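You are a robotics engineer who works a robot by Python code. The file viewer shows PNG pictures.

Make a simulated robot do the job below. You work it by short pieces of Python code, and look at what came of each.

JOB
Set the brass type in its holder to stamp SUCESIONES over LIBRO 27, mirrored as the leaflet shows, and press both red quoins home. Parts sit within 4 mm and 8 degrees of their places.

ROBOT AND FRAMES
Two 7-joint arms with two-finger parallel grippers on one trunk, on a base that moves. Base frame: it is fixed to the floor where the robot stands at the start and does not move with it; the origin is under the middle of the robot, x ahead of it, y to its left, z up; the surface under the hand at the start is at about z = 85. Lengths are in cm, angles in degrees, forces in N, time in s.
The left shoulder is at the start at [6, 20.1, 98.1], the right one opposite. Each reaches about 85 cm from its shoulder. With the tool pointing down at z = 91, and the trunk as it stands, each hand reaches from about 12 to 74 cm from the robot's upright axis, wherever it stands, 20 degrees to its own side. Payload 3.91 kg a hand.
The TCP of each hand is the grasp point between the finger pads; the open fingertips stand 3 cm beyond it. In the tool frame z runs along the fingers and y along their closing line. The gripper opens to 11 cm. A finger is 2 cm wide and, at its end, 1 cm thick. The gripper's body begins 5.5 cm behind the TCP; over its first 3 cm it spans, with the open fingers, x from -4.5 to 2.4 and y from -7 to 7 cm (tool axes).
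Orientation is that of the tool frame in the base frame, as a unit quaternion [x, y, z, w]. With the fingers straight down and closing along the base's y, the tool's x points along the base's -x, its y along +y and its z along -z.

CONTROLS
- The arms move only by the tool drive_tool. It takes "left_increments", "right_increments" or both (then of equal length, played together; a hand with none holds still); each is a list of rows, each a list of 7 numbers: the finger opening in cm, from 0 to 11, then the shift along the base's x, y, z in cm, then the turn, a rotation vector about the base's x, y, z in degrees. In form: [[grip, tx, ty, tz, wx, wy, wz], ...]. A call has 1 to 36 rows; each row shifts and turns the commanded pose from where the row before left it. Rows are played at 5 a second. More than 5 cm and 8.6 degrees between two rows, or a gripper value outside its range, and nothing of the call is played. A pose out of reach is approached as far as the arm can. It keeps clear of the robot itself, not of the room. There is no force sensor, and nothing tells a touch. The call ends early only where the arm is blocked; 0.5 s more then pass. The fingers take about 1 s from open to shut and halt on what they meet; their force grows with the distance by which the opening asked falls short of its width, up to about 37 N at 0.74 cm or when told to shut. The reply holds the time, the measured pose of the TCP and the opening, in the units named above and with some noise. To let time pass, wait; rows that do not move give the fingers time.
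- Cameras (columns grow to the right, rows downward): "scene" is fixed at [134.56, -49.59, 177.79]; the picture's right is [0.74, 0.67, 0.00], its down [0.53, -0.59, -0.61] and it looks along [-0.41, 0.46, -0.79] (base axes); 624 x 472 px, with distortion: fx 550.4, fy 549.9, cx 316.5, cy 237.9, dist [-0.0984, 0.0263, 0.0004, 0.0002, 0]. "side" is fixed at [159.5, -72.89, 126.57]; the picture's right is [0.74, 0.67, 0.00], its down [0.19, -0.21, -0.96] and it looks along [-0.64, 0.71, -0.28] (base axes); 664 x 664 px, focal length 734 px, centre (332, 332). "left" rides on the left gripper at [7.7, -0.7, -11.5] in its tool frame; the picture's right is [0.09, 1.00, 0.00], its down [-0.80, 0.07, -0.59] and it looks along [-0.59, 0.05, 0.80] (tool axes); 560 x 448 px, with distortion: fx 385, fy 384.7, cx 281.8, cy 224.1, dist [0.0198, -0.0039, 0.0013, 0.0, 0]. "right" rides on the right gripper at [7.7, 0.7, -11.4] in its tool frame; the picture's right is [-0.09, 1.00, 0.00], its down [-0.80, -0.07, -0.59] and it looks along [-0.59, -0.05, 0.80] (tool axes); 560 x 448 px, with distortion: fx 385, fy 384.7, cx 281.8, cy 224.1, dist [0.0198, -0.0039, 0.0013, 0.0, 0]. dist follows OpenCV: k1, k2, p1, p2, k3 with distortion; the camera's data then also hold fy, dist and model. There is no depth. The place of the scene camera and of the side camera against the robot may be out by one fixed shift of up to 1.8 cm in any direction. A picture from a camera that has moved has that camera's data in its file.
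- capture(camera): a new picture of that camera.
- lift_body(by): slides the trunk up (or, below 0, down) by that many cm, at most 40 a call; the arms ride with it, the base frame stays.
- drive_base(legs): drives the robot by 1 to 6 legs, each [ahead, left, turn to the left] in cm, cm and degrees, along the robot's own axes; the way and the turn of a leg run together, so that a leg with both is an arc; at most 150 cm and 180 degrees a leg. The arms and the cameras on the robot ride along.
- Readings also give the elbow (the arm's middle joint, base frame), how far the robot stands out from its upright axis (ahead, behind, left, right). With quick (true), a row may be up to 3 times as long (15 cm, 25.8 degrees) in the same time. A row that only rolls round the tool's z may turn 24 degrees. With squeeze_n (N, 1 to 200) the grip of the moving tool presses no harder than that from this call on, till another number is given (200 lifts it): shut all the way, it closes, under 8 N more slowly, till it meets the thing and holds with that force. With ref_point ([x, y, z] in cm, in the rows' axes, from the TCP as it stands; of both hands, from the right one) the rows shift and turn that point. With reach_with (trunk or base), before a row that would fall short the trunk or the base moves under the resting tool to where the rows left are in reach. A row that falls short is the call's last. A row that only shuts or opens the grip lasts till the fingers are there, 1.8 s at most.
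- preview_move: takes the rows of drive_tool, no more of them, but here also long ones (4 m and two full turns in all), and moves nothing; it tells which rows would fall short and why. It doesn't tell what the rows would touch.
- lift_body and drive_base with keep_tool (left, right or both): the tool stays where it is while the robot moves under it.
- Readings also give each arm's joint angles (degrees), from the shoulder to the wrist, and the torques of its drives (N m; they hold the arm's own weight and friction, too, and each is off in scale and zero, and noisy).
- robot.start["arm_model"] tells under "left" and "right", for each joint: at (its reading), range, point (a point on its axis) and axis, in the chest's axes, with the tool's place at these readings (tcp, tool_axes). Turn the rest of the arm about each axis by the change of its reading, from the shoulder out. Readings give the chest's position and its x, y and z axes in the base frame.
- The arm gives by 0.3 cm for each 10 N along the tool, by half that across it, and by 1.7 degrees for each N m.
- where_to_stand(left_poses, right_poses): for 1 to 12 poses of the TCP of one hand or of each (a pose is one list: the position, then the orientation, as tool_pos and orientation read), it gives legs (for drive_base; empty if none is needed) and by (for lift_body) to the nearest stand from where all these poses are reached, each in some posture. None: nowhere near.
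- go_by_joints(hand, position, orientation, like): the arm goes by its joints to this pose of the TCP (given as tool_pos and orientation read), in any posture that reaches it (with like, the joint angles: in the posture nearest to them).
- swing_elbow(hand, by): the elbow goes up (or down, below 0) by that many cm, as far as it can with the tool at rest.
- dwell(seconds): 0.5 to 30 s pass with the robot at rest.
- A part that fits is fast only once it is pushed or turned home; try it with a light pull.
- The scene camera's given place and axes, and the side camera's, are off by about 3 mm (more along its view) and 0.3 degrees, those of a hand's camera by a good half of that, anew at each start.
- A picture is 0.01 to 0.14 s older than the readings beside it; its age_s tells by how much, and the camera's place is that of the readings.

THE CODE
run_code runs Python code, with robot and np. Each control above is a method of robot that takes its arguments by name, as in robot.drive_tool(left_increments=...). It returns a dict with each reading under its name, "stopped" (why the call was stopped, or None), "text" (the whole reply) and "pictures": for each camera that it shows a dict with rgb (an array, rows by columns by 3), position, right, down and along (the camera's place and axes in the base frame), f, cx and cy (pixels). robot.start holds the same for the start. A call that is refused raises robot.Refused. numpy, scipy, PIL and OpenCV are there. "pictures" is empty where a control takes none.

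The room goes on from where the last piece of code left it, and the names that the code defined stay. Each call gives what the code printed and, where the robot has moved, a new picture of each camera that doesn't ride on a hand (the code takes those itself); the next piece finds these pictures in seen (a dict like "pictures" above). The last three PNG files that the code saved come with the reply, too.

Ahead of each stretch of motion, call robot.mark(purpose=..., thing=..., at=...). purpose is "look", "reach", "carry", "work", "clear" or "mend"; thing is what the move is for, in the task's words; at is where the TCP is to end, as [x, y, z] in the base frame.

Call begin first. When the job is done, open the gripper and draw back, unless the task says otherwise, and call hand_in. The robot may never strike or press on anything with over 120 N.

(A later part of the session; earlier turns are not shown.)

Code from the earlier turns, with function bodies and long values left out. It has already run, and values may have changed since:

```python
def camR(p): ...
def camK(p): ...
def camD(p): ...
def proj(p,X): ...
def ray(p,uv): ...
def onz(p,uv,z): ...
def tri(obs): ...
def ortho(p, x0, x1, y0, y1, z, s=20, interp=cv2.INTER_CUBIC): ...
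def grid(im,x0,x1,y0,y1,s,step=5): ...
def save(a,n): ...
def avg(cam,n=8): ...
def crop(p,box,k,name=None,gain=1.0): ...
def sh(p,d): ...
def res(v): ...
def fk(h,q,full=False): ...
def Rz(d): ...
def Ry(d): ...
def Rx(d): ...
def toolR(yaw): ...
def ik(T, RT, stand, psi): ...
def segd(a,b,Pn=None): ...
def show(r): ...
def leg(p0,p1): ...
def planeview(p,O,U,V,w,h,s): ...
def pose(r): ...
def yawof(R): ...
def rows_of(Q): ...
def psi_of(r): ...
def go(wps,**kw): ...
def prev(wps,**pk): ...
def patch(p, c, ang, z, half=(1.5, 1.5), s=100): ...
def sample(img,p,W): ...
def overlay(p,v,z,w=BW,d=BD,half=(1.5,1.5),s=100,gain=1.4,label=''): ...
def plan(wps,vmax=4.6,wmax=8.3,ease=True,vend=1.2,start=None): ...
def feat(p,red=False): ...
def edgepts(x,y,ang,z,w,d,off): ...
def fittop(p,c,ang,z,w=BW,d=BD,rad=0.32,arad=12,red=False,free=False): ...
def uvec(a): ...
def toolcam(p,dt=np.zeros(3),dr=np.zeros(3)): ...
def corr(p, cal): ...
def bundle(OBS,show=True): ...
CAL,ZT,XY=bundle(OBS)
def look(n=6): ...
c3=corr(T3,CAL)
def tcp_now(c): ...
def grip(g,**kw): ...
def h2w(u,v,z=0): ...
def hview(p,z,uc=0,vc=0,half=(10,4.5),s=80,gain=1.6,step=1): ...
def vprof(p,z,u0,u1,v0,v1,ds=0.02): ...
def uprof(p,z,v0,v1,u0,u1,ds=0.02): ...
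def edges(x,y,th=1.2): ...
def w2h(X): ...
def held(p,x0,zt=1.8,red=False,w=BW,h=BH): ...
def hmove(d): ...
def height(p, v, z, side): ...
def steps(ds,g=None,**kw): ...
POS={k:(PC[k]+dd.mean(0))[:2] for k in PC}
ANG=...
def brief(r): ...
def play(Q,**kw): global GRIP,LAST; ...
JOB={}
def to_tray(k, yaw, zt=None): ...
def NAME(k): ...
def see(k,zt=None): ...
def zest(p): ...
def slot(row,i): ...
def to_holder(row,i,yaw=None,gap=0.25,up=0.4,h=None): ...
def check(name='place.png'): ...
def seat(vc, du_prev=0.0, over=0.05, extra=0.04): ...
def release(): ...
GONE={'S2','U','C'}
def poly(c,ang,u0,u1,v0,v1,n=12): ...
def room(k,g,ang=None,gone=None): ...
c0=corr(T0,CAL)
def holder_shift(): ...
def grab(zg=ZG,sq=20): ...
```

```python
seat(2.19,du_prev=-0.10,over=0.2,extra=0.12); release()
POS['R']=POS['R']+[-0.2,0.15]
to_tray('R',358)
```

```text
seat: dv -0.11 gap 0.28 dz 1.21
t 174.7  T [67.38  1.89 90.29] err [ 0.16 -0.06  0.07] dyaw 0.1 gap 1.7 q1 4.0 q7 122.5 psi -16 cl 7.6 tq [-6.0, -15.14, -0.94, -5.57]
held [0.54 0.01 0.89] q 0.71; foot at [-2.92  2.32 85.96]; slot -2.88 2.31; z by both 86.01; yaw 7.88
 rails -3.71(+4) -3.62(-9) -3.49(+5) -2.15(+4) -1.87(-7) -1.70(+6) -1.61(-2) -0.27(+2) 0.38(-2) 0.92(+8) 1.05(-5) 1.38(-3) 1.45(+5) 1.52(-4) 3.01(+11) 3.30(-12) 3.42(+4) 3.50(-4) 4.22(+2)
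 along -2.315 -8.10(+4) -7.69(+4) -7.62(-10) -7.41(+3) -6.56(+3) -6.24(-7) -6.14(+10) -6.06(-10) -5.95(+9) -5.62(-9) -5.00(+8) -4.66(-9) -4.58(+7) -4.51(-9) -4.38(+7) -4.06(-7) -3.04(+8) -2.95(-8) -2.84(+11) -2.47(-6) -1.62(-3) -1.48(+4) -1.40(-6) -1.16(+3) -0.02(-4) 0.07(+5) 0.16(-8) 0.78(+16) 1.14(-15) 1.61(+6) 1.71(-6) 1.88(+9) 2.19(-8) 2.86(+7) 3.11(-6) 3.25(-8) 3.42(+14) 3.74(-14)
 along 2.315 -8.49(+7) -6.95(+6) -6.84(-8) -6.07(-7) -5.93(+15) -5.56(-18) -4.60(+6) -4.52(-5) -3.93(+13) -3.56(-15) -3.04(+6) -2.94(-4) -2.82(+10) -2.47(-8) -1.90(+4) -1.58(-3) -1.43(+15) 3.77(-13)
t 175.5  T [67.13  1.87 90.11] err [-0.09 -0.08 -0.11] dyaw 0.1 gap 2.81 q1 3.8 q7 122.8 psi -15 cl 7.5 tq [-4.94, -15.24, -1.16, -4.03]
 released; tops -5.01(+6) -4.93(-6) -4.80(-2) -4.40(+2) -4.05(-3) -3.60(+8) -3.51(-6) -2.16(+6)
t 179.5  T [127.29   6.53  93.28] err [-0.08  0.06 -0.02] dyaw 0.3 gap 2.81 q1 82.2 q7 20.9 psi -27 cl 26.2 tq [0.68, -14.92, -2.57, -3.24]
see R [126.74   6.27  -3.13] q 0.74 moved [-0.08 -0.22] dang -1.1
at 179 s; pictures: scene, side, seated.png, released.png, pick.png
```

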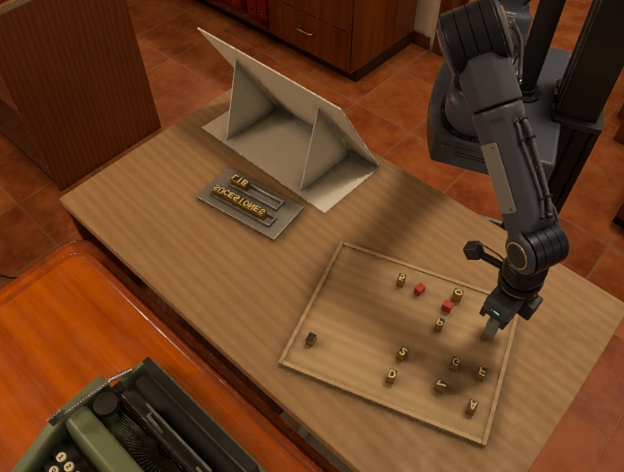

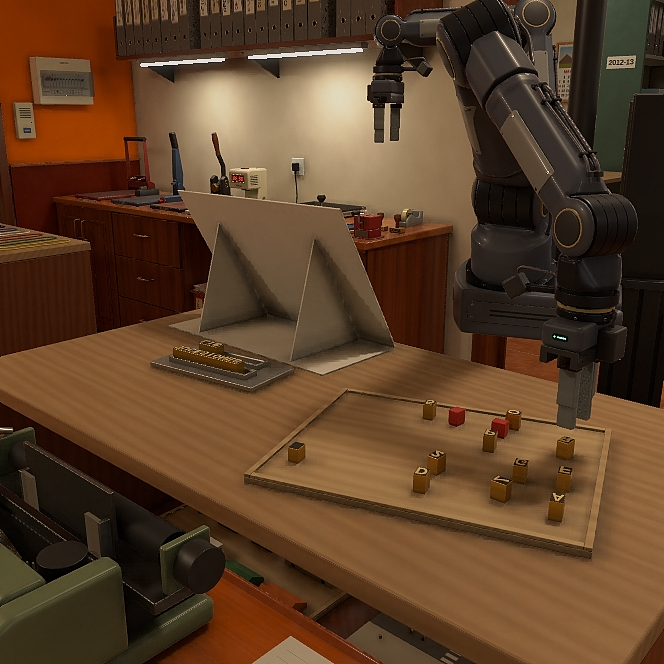

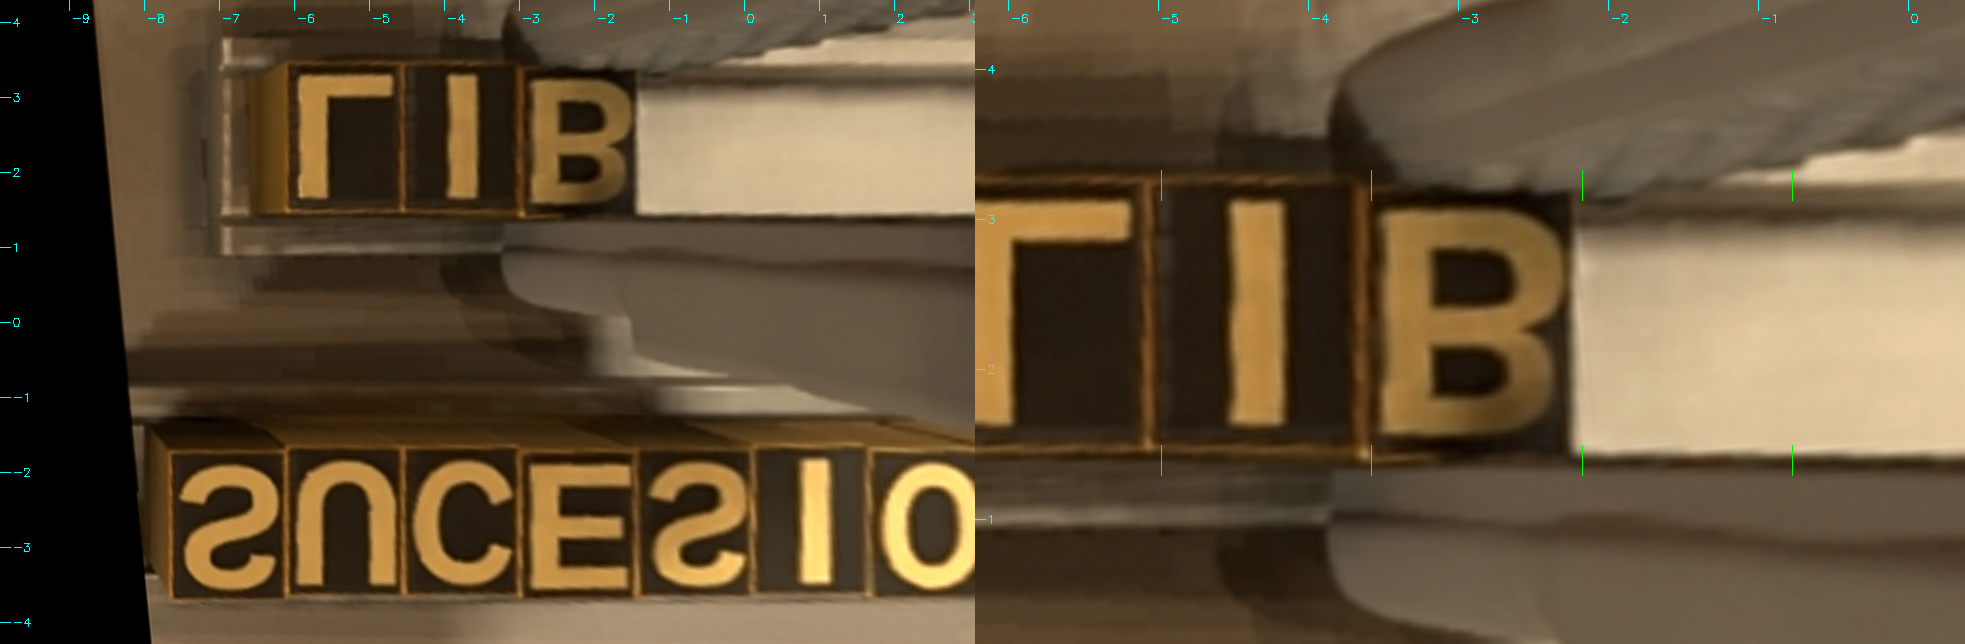

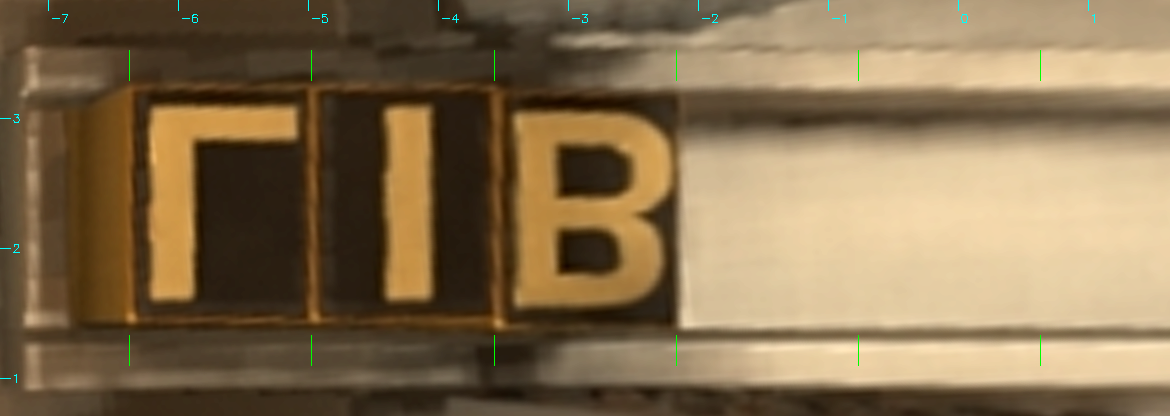

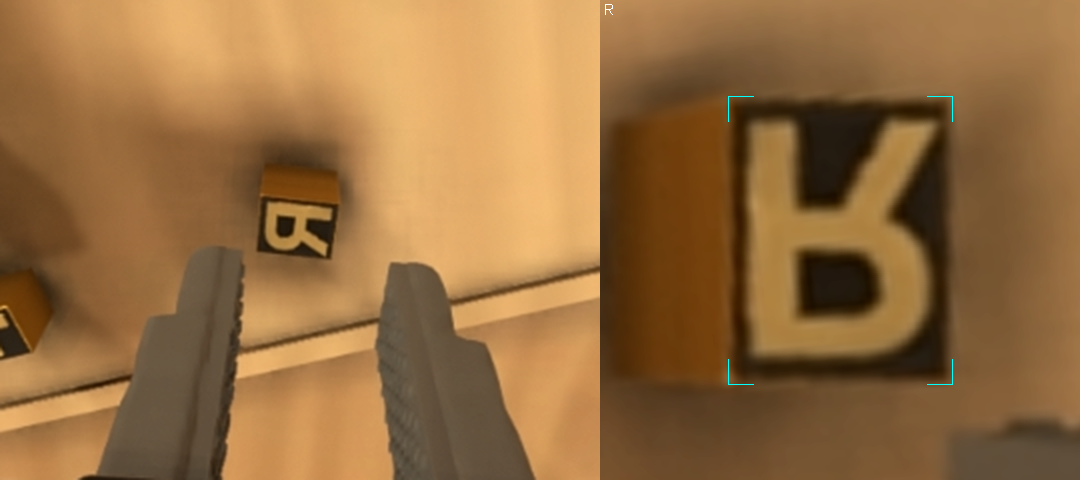

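```python
grab(); GONE.add('R'); to_holder(1,3,gap=0.27)
```

```text
t 180.6  T [127.36   6.2   89.92] err [ 0.07  0.01 -0.  ] dyaw 0.4 gap 2.81 q1 83.9 q7 18.4 psi -26 cl 25.8 tq [1.43, -15.27, -2.33, -3.13]
t 181.8  T [127.33   6.19  89.95] err [ 0.04 -0.    0.03] dyaw 0.3 gap 1.71 q1 83.7 q7 18.7 psi -26 cl 25.8 tq [0.77, -15.51, -2.44, -3.02]
grabbed: top at tool z 2.0 gap 1.71
in hand [0.49 0.01 0.87] 0.84
t 185.7  T [69.14  2.27 91.31] err [ 0.11 -0.04 -0.09] dyaw 0.1 gap 1.71 q1 2.6 q7 120.8 psi -16 cl 8.0 tq [-4.88, -14.64, -1.25, -4.0]
held [0.49 0.   1.16] q 0.78; foot at [-0.97  2.36 87.21]; slot -1.47 2.31; z by both 87.16; yaw 7.84
 rails -3.63(-6) -3.51(+7) -3.24(-2) -2.97(-4) -2.86(+3) -2.57(-3) -2.36(+3) -2.17(+3) -1.89(-10) -1.72(+4) -0.23(+2) 0.93(+7) 1.06(-4) 1.28(-2) 1.60(+5) 1.87(-3) 2.25(+3) 2.52(-3) 2.95(+2) 3.23(-6) 3.36(+3)
 along -2.315 -6.01(+7) -5.69(-10) -5.06(+10) -4.74(-10) -4.65(+9) -4.58(-9) -4.45(+8) -4.14(-8) -3.11(+8) -3.03(-7) -2.92(+13) -2.57(-6) -1.72(-4) -1.56(+6) -1.48(-8) -1.27(+4) -0.12(-4) -0.02(+5) 0.07(-8) 0.64(+11) 1.02(-13) 1.51(+6) 1.61(-5) 1.76(+7) 2.07(-6) 2.72(+8) 3.00(-8) 3.15(-8) 3.30(+16) 3.60(-16) 3.77(+4) 4.30(+8) 4.59(-12) 4.85(+15) 5.20(-8) 6.03(-3) 6.22(-6) 6.48(+3) 6.85(-5)
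 along 2.315 -6.45(+5) -6.37(+5) -6.13(-8) -5.98(+17) -5.63(-20) -4.66(+7) -4.57(-6) -4.00(+16) -3.63(-16) -3.11(+7) -3.02(-6) -2.91(+12) -2.58(-10) -2.01(+5) -1.69(-6) -0.36(-7) -0.25(+10) 0.13(-6) 1.27(+19) 5.74(-8) 6.41(+5) 6.63(+9) 6.86(-14)
at 186 s; pictures: scene, side, place.png
```

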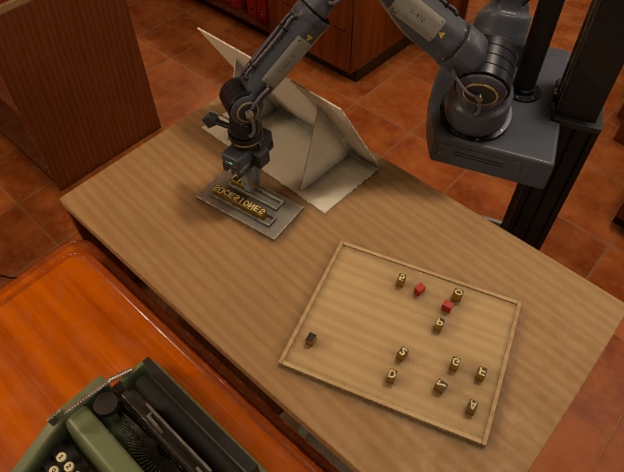

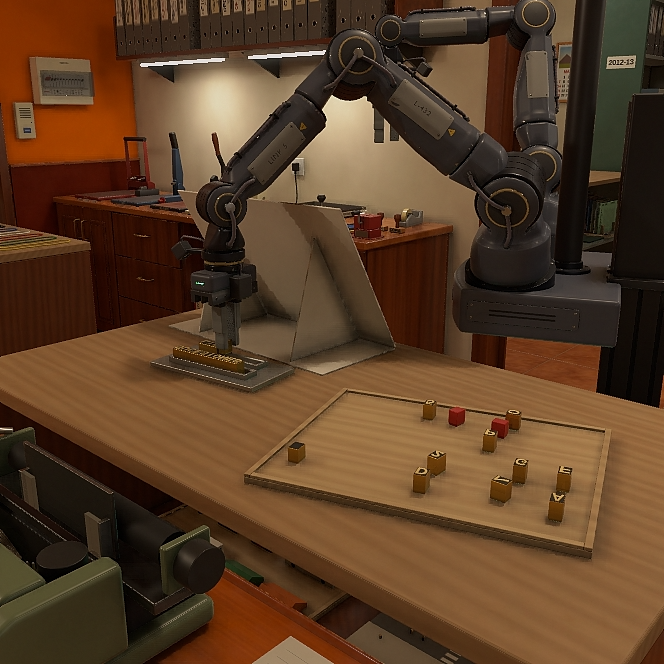

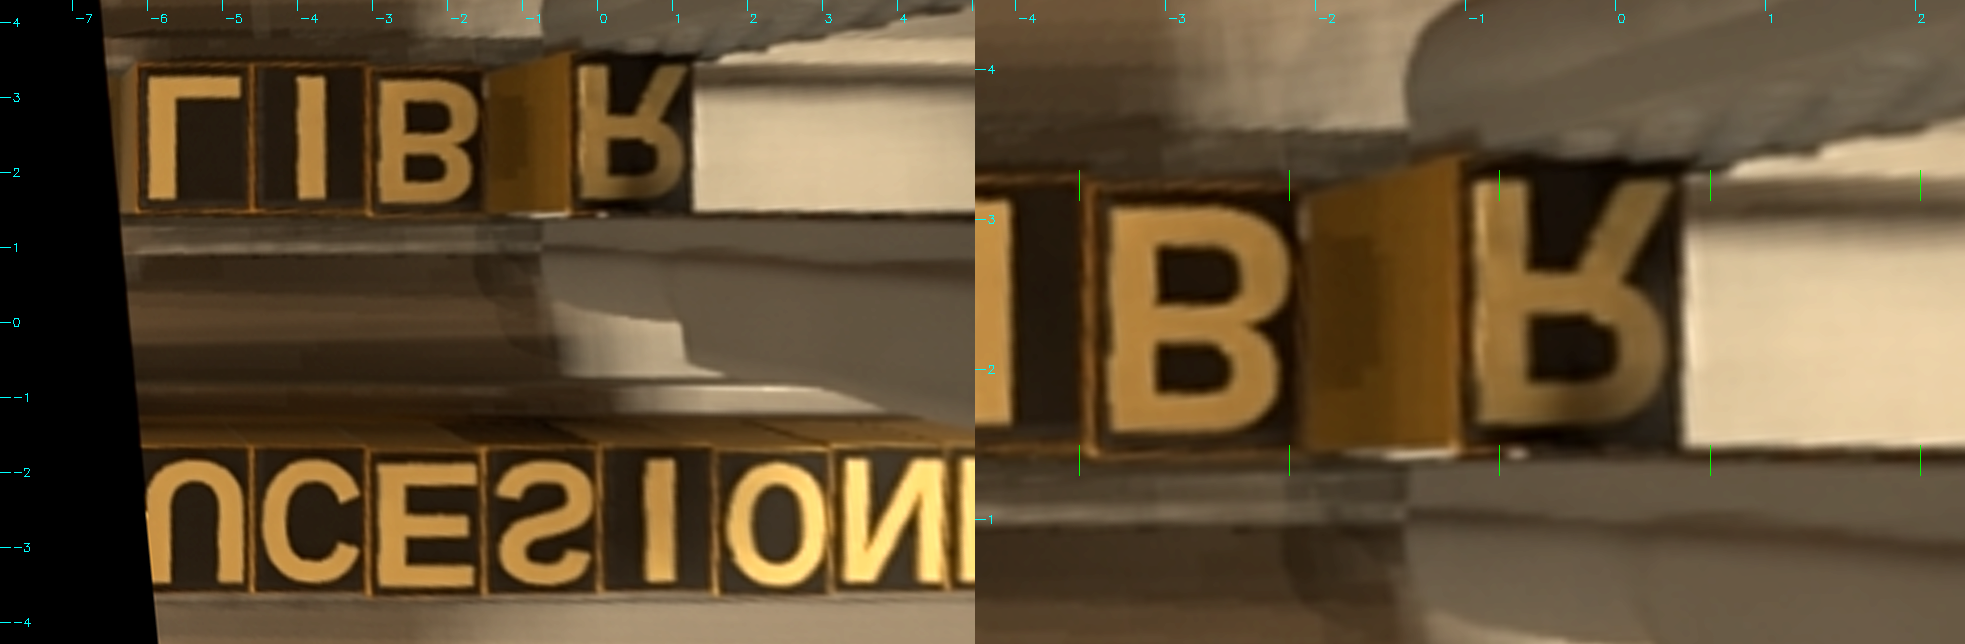

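```python
seat(2.36,du_prev=0.08,over=0.2,extra=0.08); release()
POS['O1']=np.array([118.15,9.6]); ANG['O1']=287
to_tray('O1',287)
POS['Q2']=np.array([118.2,6.15]); print(room('O1',2.8))
```

```text
seat: dv -0.00 gap 0.42 dz 1.27
t 187.1  T [68.67  2.28 90.28] err [0.25 0.05 0.15] dyaw 0.1 gap 1.71 q1 3.4 q7 121.0 psi -16 cl 7.4 tq [-5.06, -14.35, -0.99, -5.02]
held [0.49 0.   0.92] q 0.73; foot at [-1.56  2.36 86.04]; slot -1.47 2.31; z by both 86.06; yaw 7.88
 rails -3.70(+3) -3.61(-8) -3.47(+8) -3.19(-5) -2.99(-4) -2.37(+4) -2.15(+5) -1.87(-8) -1.69(+4) -0.82(-2) -0.24(+2) 0.94(+8) 1.08(-4) 1.53(-3) 1.68(+4) 3.31(-5) 3.43(+3) 3.51(-4) 4.25(+2)
 along -2.315 -6.77(+6) -6.41(-7) -6.31(+11) -6.23(-10) -6.12(+11) -5.79(-9) -5.15(+8) -4.83(-10) -4.74(+10) -4.67(-10) -4.55(+8) -4.23(-8) -3.19(+9) -3.11(-8) -3.00(+12) -2.63(-7) -1.79(-3) -1.63(+5) -1.55(-7) -1.30(+3) -0.17(-4) -0.07(+4) 0.01(-8) 0.60(+11) 0.98(-12) 1.48(+6) 1.57(-6) 1.74(+9) 2.05(-7) 2.72(+7) 2.97(-7) 3.12(-8) 3.28(+15) 3.59(-16) 3.75(+4) 3.83(+4) 4.30(+7) 4.64(-11) 4.84(+13) 5.18(-14)
 along 2.315 -7.13(+9) -6.98(+6) -6.89(-7) -6.24(-8) -6.09(+17) -5.73(-19) -4.76(+7) -4.68(-6) -4.10(+15) -3.72(-16) -3.20(+6) -3.12(-5) -3.01(+11) -2.67(-9) -2.10(+4) -1.78(-6) -1.63(+5) -1.54(-5) -1.42(+9) -1.08(-7) -0.02(+19) 5.17(-12)
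t 188.1  T [68.43  2.18 90.31] err [ 0.01 -0.05  0.18] dyaw 0.1 gap 2.79 q1 3.3 q7 121.0 psi -16 cl 7.4 tq [-4.36, -15.05, -1.19, -4.1]
 released; tops -1.33(+3) -1.11(+2) 0.19(+2)
t 191.4  T [118.42   8.85  93.29] err [ 0.11 -0.22 -0.01] dyaw 0.1 gap 2.79 q1 76.7 q7 -35.6 psi -14 cl 28.0 tq [0.3, -12.46, -1.4, -3.11]
see O1 [117.98   9.56 286.19] q 0.64 moved [-0.17 -0.04] dang -0.8
[(0.92, 'Q2'), (3.58, 'Q1')]
at 191 s; pictures: scene, side, seated.png, released.png, pick.png
```

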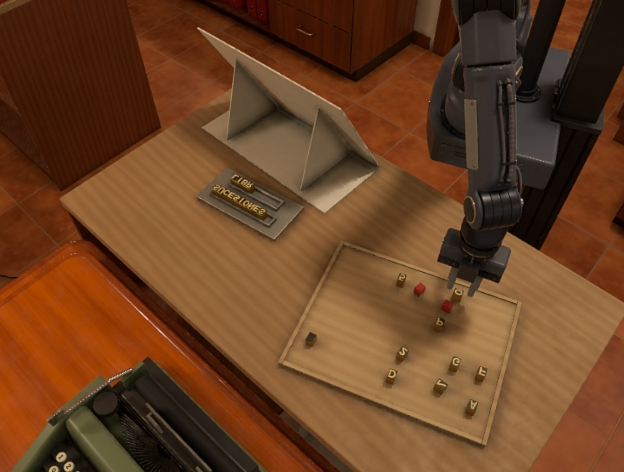

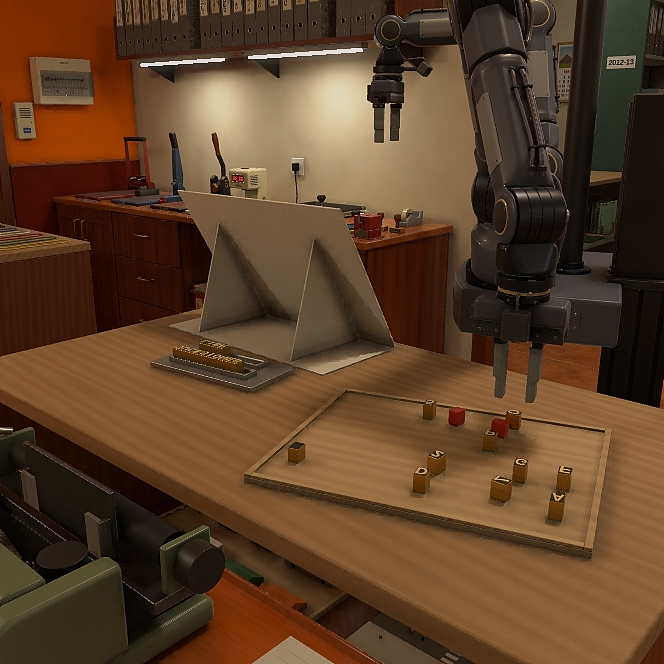

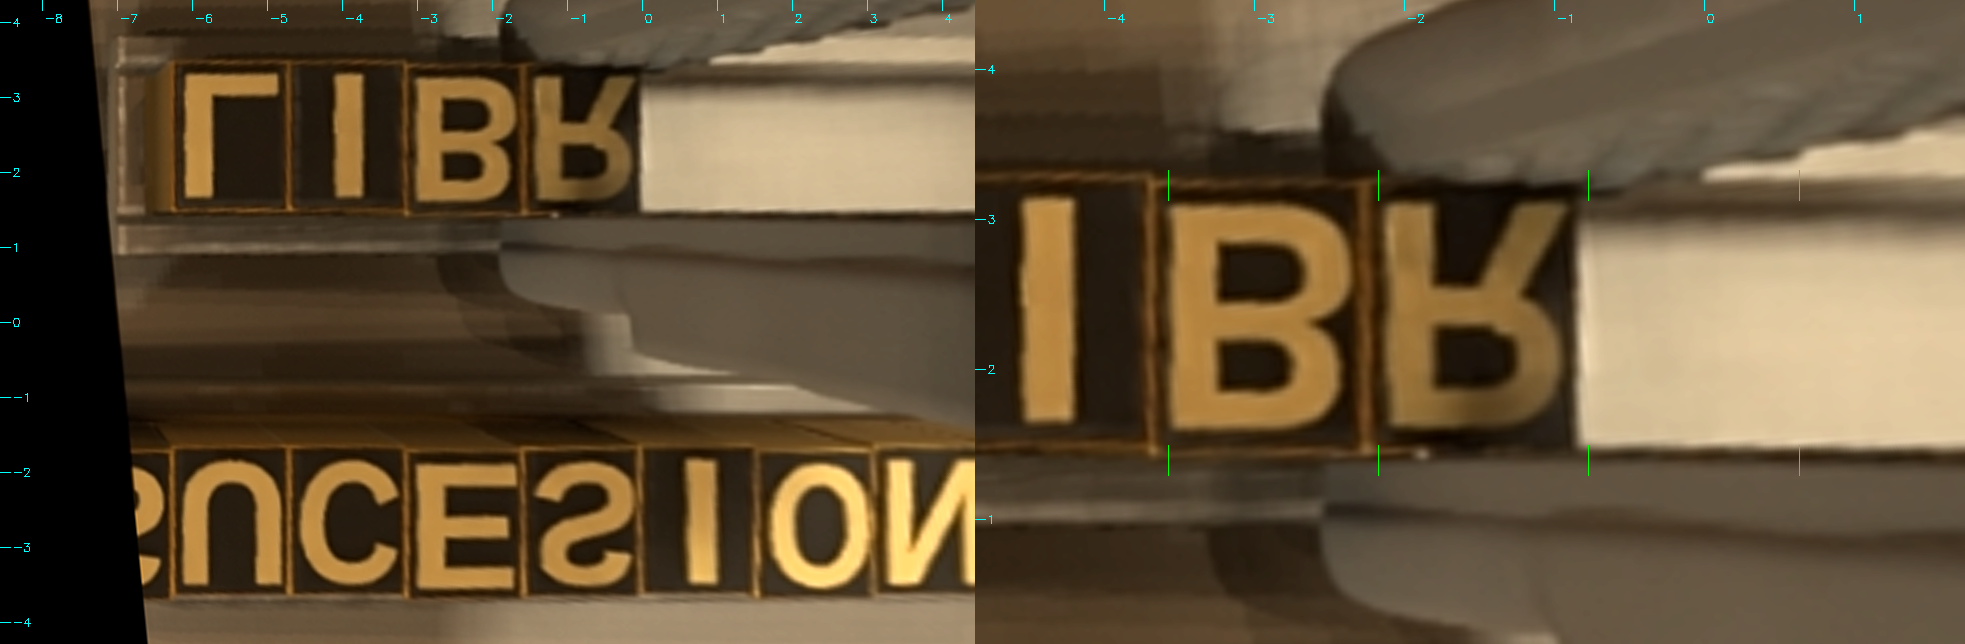

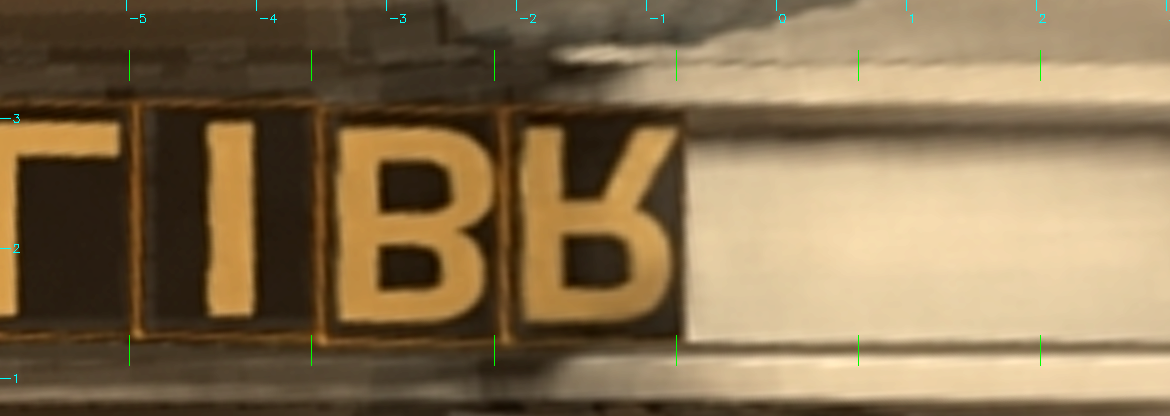

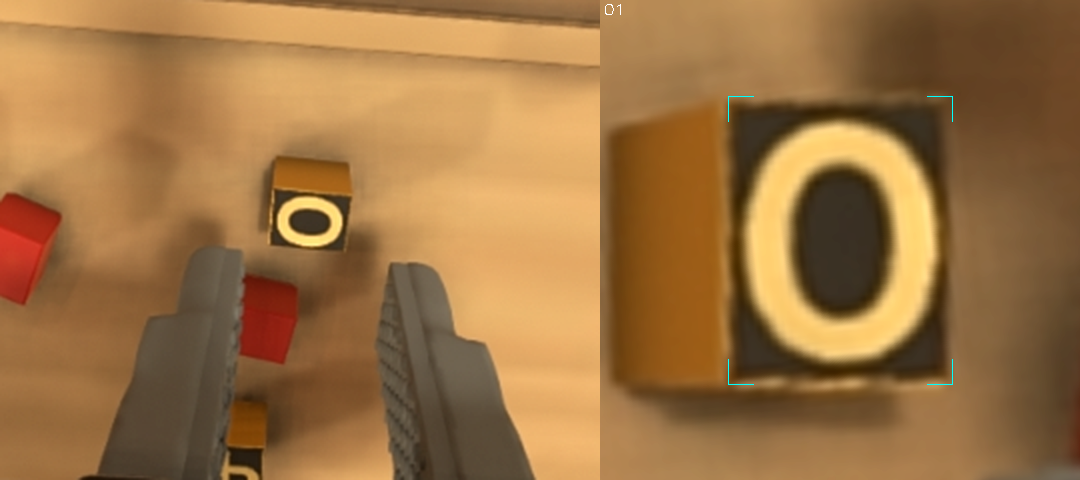

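```python
QV=[JOB['p'],c0,c3]   # pictures that show the quoins
grab(); QV.append(JOB['g']); GONE.add('O1'); to_holder(1,4,gap=0.22)
```

```text
t 192.4  T [118.17   9.16  90.02] err [0.05 0.04 0.12] dyaw 0.1 gap 2.79 q1 79.7 q7 -40.2 psi -14 cl 27.3 tq [1.02, -12.33, -0.75, -2.67]
t 193.4  T [118.14   9.1   90.09] err [ 0.02 -0.02  0.19] dyaw 0.1 gap 1.73 q1 79.3 q7 -39.7 psi -14 cl 27.3 tq [0.23, -13.41, -1.19, -2.68]
grabbed: top at tool z 2.07 gap 1.73
in hand [0.54 0.01 0.5 ] 0.67
t 196.9  T [70.44  2.41 91.42] err [ 0.01 -0.09 -0.05] dyaw 0.2 gap 1.73 q1 3.1 q7 119.9 psi -15 cl 8.1 tq [-4.32, -14.46, -0.85, -4.16]
held [ 0.55 -0.    0.86] q 0.78; foot at [ 0.33  2.27 87.19]; slot -0.07 2.31; z by both 87.17; yaw 7.89
 rails -3.80(+3) -3.71(-7) -3.60(+8) -3.32(-7) -2.94(+5) -2.67(-7) -2.42(+5) -2.26(+7) -1.98(-9) -1.81(+5) -1.73(-4) -1.06(+2) -0.94(-2) -0.32(+2) 0.84(+7) 0.97(-4) 1.29(+3) 1.36(-4) 1.52(+6) 1.78(-2) 2.29(+2) 2.48(-2) 3.11(-7) 3.25(+4) 3.32(-2)
 along -2.315 -4.59(+8) -4.28(-7) -3.24(+9) -3.16(-9) -3.06(+13) -2.71(-6) -1.87(-4) -1.70(+6) -1.62(-8) -0.25(-5) -0.16(+6) -0.07(-8) 0.50(+11) 0.88(-13) 1.38(+7) 1.47(-6) 1.60(+5) 1.92(-5) 2.56(+5) 2.84(-5) 3.01(-4) 3.14(+11) 3.44(-11) 3.72(+4) 4.15(+6) 4.42(-12) 4.54(-7) 4.70(+15) 5.06(-6) 5.88(-4) 6.09(-6) 6.36(+5) 7.51(-6) 8.28(-5)
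 along 2.315 -4.78(+8) -4.71(-7) -4.13(+18) -3.78(-18) -3.24(+7) -3.16(-6) -3.05(+14) -2.72(-11) -2.15(+5) -1.84(-8) -1.69(+5) -1.61(-5) -1.50(+12) -1.18(-11) -0.64(+3) -0.30(-6) -0.14(+4) 0.90(-6) 1.03(+6) 1.39(-7) 2.09(+5) 2.41(-4) 2.54(+16) 5.81(-7) 6.41(+5) 6.63(+9) 6.98(-4) 8.26(-12)
at 197 s; pictures: scene, side, place.png
```

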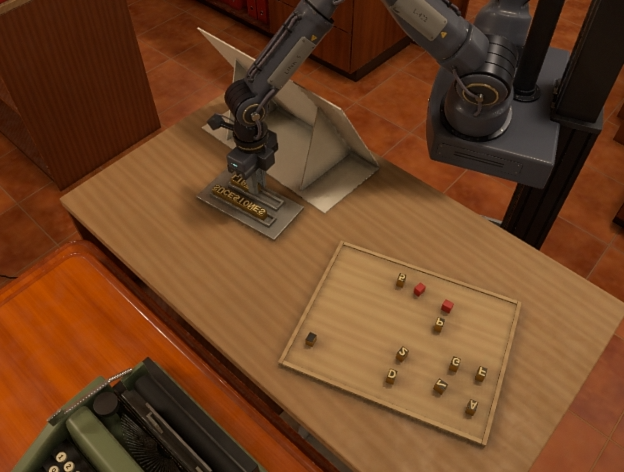

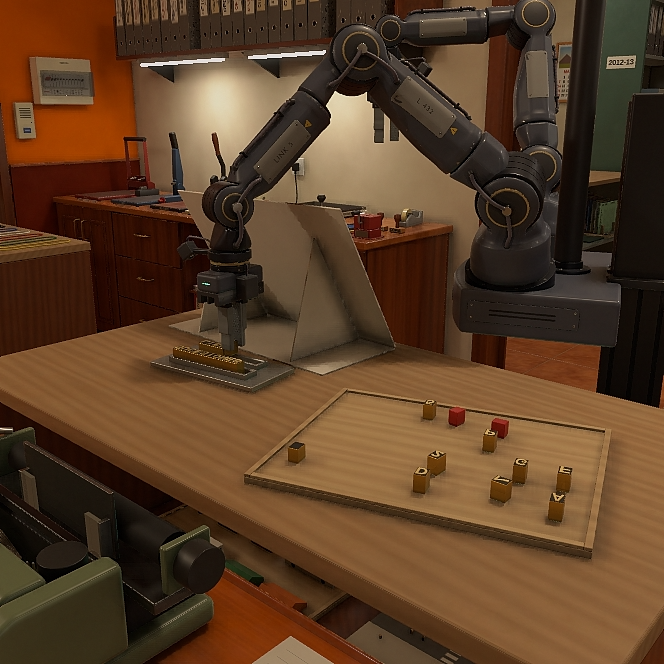

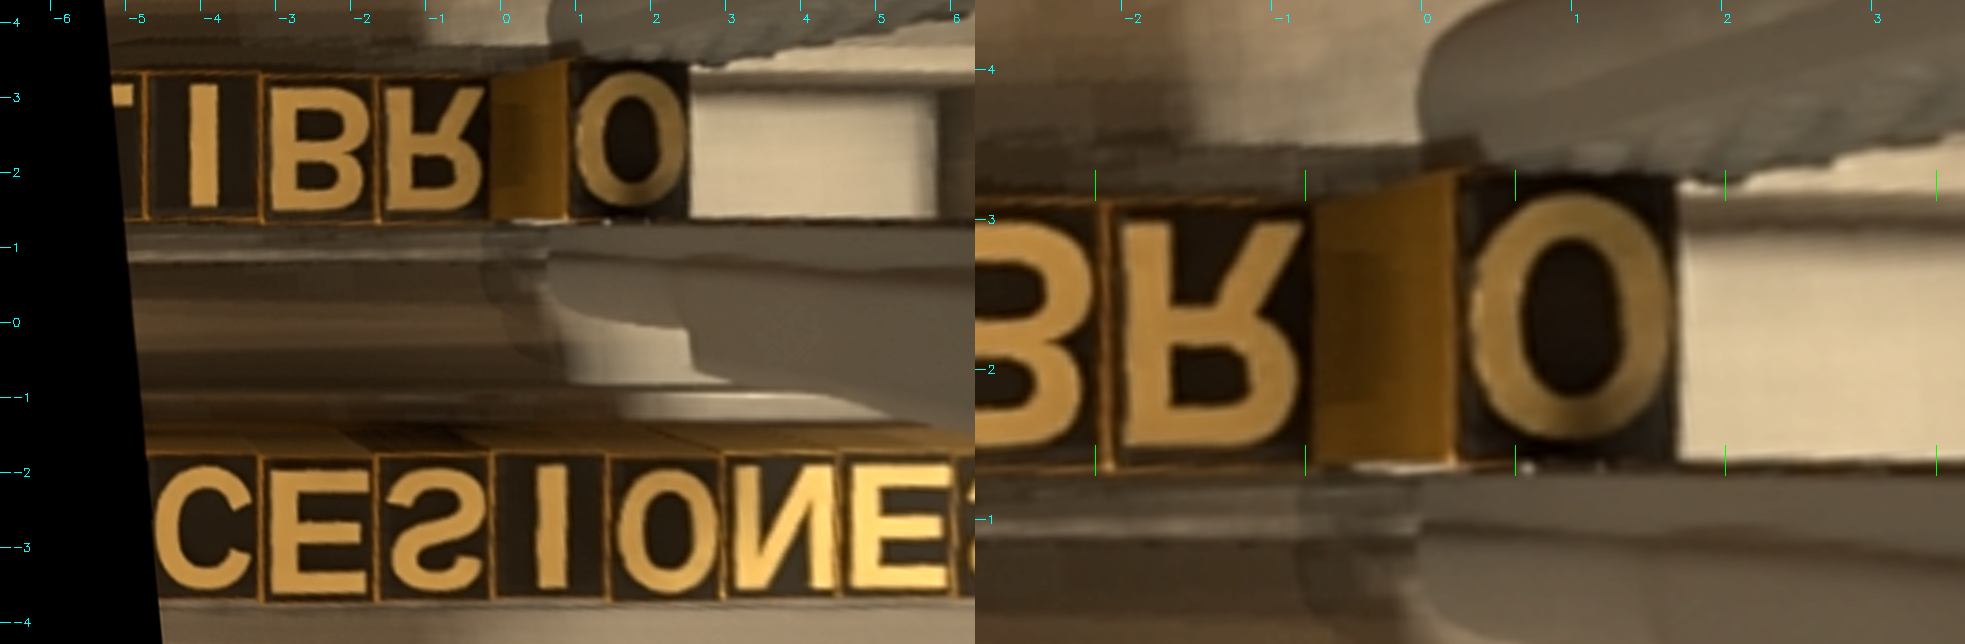

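```python
seat(2.265,du_prev=0.06,over=0.2,extra=0.1); release()
to_tray('sp',376,zt=ZT-0.3)
v=JOB['v']; print(height(JOB['p'],v,ZT-0.3,(v[2]+180,.7,.9)))
```

```text
seat: dv -0.00 gap 0.34 dz 1.30
t 198.2  T [70.07  2.34 90.33] err [ 0.18 -0.08  0.16] dyaw 0.1 gap 1.73 q1 3.8 q7 120.0 psi -15 cl 7.5 tq [-5.97, -13.9, 0.12, -5.39]
held [ 0.54 -0.    0.78] q 0.69; foot at [-0.11  2.3  86.05]; slot -0.07 2.31; z by both 86.06; yaw 7.87
 rails -3.78(-6) -3.66(+13) -3.38(-13) -2.99(+12) -2.71(-12) -2.29(+13) -2.00(-13) -1.85(+5) -1.75(-3) -0.33(+2) 0.31(-2) 0.86(+6) 0.99(-4) 1.32(+3) 1.39(-4) 1.54(+7) 1.80(-6) 2.18(+5) 2.35(+2) 2.46(-6) 2.89(+6) 3.17(-9) 3.30(+4) 3.38(-4) 4.18(+2)
 along -2.315 -5.27(+5) -4.94(-10) -4.85(+10) -4.77(-9) -4.64(+7) -4.34(-7) -3.28(+10) -3.20(-9) -3.09(+12) -2.74(-6) -1.88(-3) -1.71(+7) -1.63(-8) -0.25(-5) -0.15(+6) -0.07(-8) 0.52(+11) 0.90(-11) 1.40(+6) 1.50(-6) 1.65(+5) 1.96(-4) 2.63(+5) 2.89(-4) 3.05(-7) 3.20(+12) 3.51(-14) 3.69(+4) 4.23(+6) 4.56(-10) 4.77(+13) 5.12(-7) 5.98(-4) 6.17(-5) 6.46(+4) 6.77(-8)
 along 2.315 -4.86(+8) -4.78(-7) -4.20(+18) -3.83(-19) -3.30(+7) -3.22(-6) -3.11(+14) -2.77(-11) -2.20(+5) -1.88(-7) -1.73(+4) -1.66(-5) -1.54(+12) -1.22(-11) -0.65(+4) -0.33(-6) -0.18(+5) -0.09(-4) 0.05(+6) 0.36(-7) 1.01(+5) 1.30(-4) 1.42(+16) 5.68(-7) 6.35(+5) 6.58(+9) 6.75(-15)
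t 199.1  T [69.84  2.47 90.15] err [-0.05  0.05 -0.02] dyaw 0.1 gap 2.82 q1 4.0 q7 119.8 psi -14 cl 7.4 tq [-4.29, -14.64, -1.19, -3.76]
 released; tops -2.33(+5) -2.25(-5) -2.12(-2) -0.93(+6) -0.85(-6) -0.08(-2) 0.48(+4)
t 202.0  T [104.03 -16.19  93.28] err [ 0.09 -0.16 -0.02] dyaw -0.1 gap 2.82 q1 54.5 q7 87.1 psi -23 cl 17.9 tq [-2.23, -18.57, -1.87, -4.78]
see sp [103.4  -16.2   15.08] q 0.82 moved [-0.01 -0.02] dang -0.9
-1.26(+0) -0.14(+1) 0.07(-4) 0.46(-0)
at 202 s; pictures: scene, side, seated.png, released.png, pick.png
```

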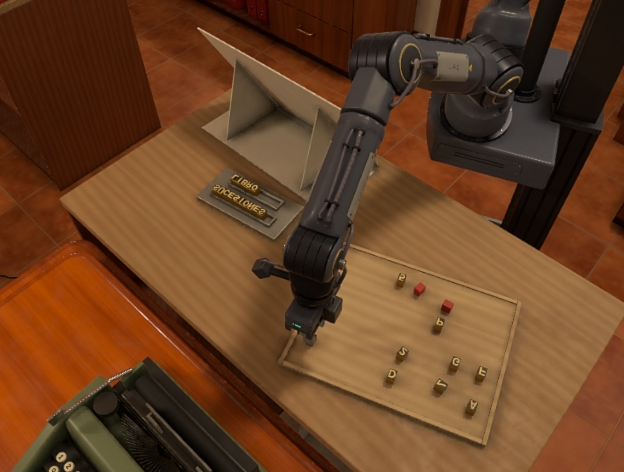

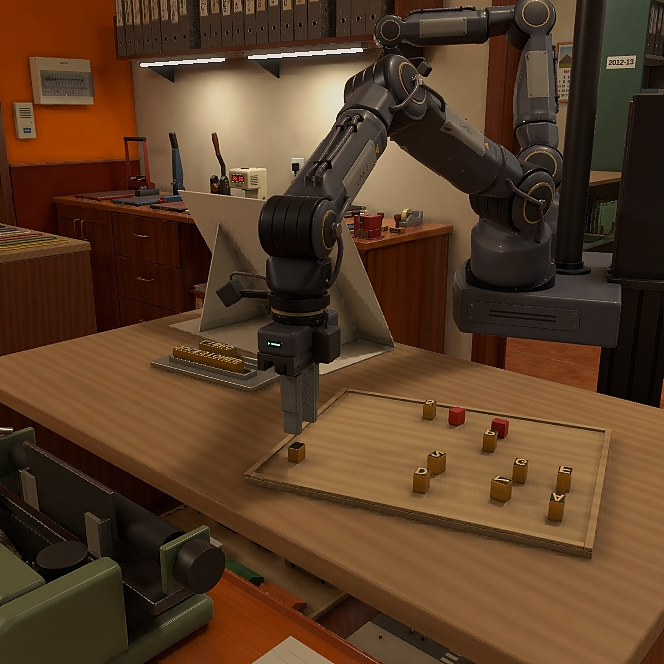

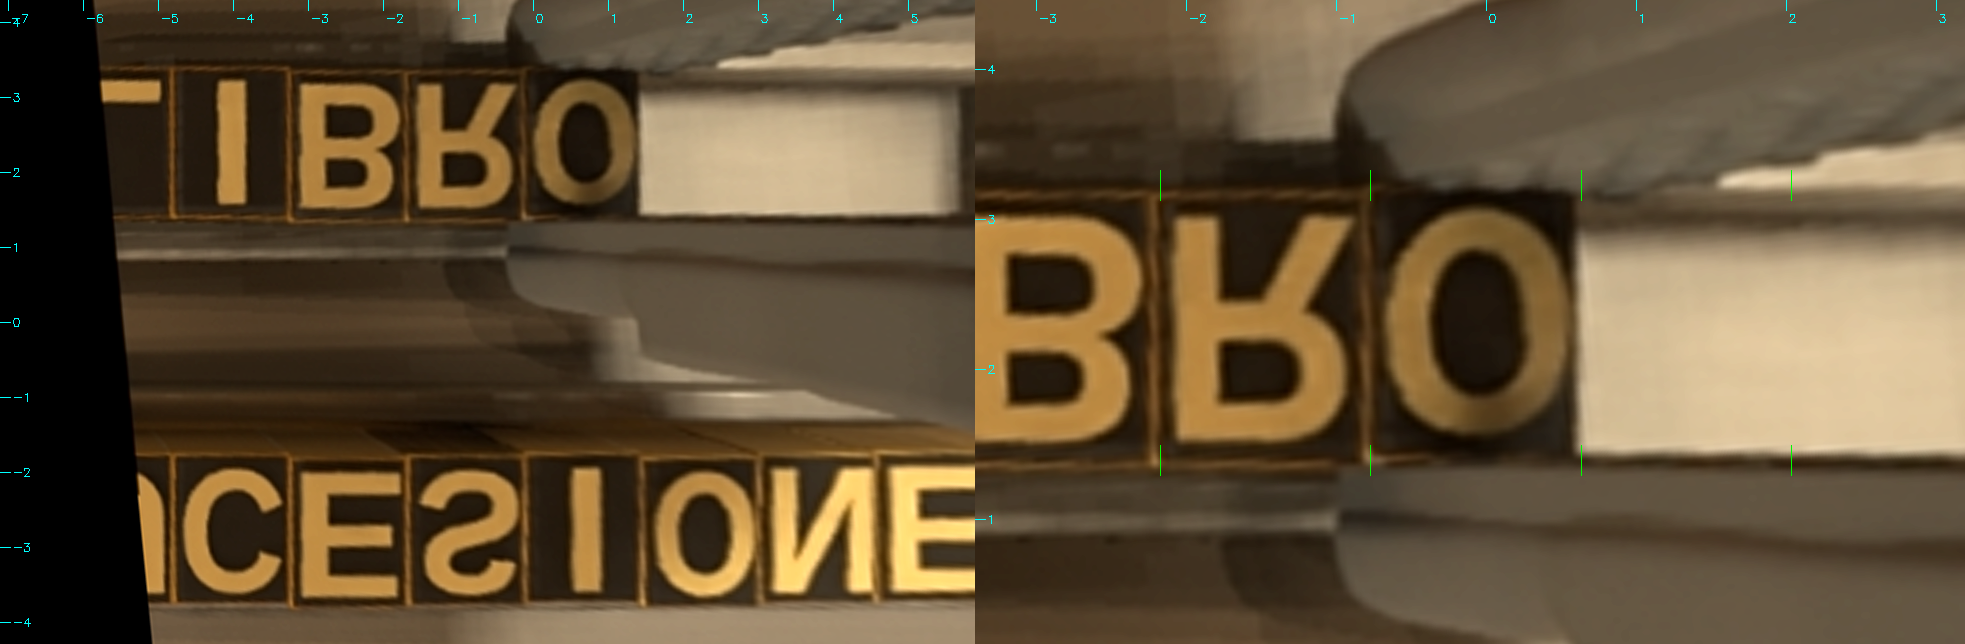

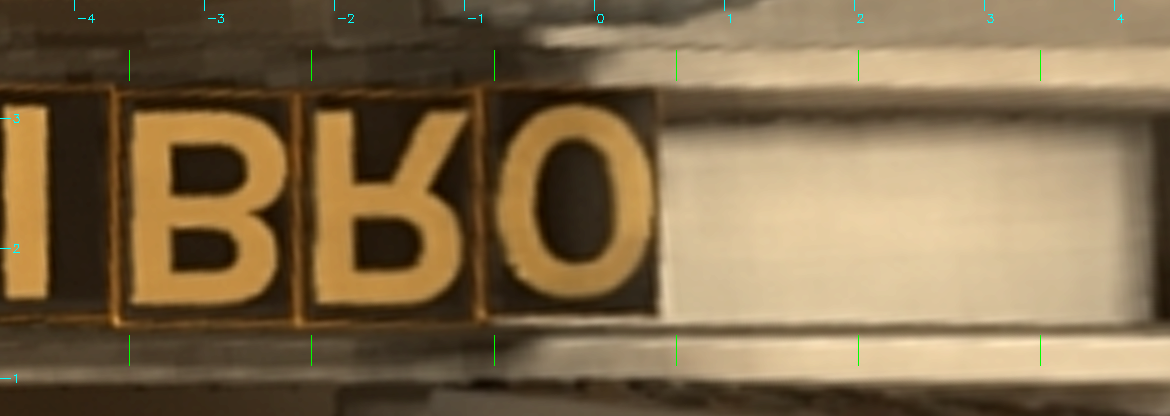

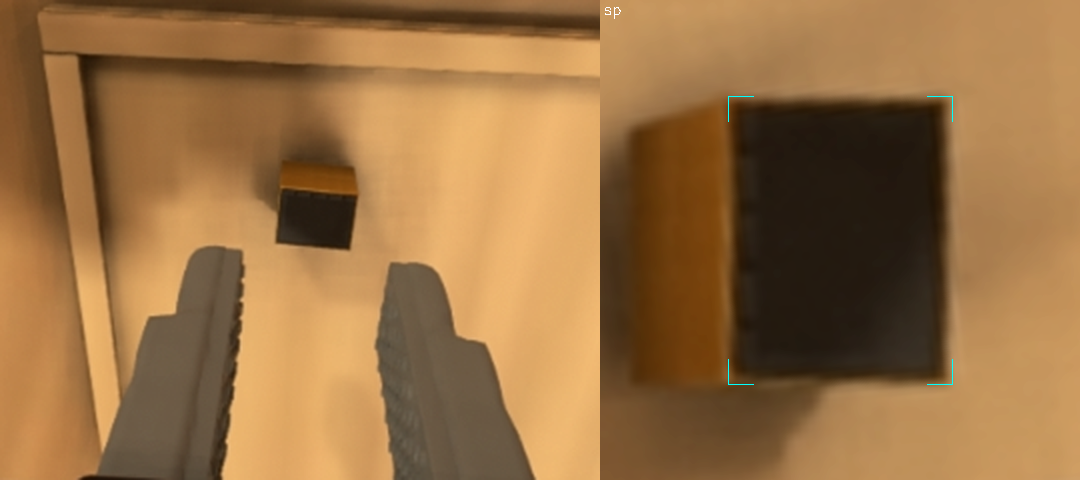

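```python
grab(zg=2.17); GONE.add('sp'); to_holder(1,5,gap=0.24,h=1.9)
```

```text
t 203.0  T [104.03 -16.05  89.97] err [ 0.19 -0.04  0.16] dyaw 0.2 gap 2.82 q1 55.8 q7 86.1 psi -25 cl 16.3 tq [-2.39, -18.61, -1.72, -4.59]
t 204.1  T [103.82 -16.15  89.9 ] err [-0.02 -0.14  0.09] dyaw 0.2 gap 1.72 q1 55.8 q7 86.0 psi -25 cl 16.4 tq [-1.7, -18.54, -1.32, -4.5]
grabbed: top at tool z 2.23 gap 1.72
in hand [0.5  0.01 0.54] 0.86
t 206.9  T [71.77  2.82 91.27] err [-0.02  0.14 -0.06] dyaw 0.2 gap 1.72 q1 4.4 q7 119.4 psi -13 cl 8.0 tq [-4.49, -14.33, -1.48, -4.16]
held [ 0.5  -0.    0.95] q 0.80; foot at [ 1.63  2.61 87.19]; slot 1.33 2.31; z by both 87.17; yaw 7.80
 rails -3.56(+4) -3.47(-8) -3.33(+4) -2.92(-5) -2.65(+4) -1.77(-3) -1.57(+4) -1.48(-4) -0.09(+2) 0.49(-2) 1.08(+6) 1.21(-4) 1.43(-3) 1.65(-2) 1.84(+4) 3.36(-7) 3.50(+3)
 along -2.315 -3.34(+18) -2.99(-10) -2.15(-5) -2.06(-3) -1.97(+10) -1.89(-10) -1.70(+6) -0.84(+3) -0.52(-6) -0.42(+9) -0.34(-9) 0.23(+15) 0.60(-17) 1.12(+8) 1.21(-8) 1.33(+8) 1.65(-8) 2.30(+6) 2.59(-7) 2.68(+3) 2.75(-6) 2.86(+12) 3.17(-13) 3.88(+7) 4.16(-9) 4.29(-7) 4.43(+14) 4.79(-8) 5.63(-5) 5.83(-7) 6.08(+7) 6.40(-3) 6.91(+3) 7.23(-7) 7.74(+6) 9.35(-8)
 along 2.315 -3.51(+9) -3.43(-8) -3.33(+17) -3.00(-11) -2.45(+5) -2.12(-8) -1.96(+8) -1.88(-7) -1.77(+14) -1.46(-9) -0.90(+4) -0.75(-4) -0.57(-6) -0.42(+6) -0.33(-5) -0.20(+7) 0.10(-7) 0.75(+6) 1.06(-7) 1.16(+3) 2.06(-7) 3.64(+16) 5.76(-7) 6.31(+5) 6.51(+9) 6.85(-4) 9.36(-12)
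at 207 s; pictures: scene, side, place.png
```

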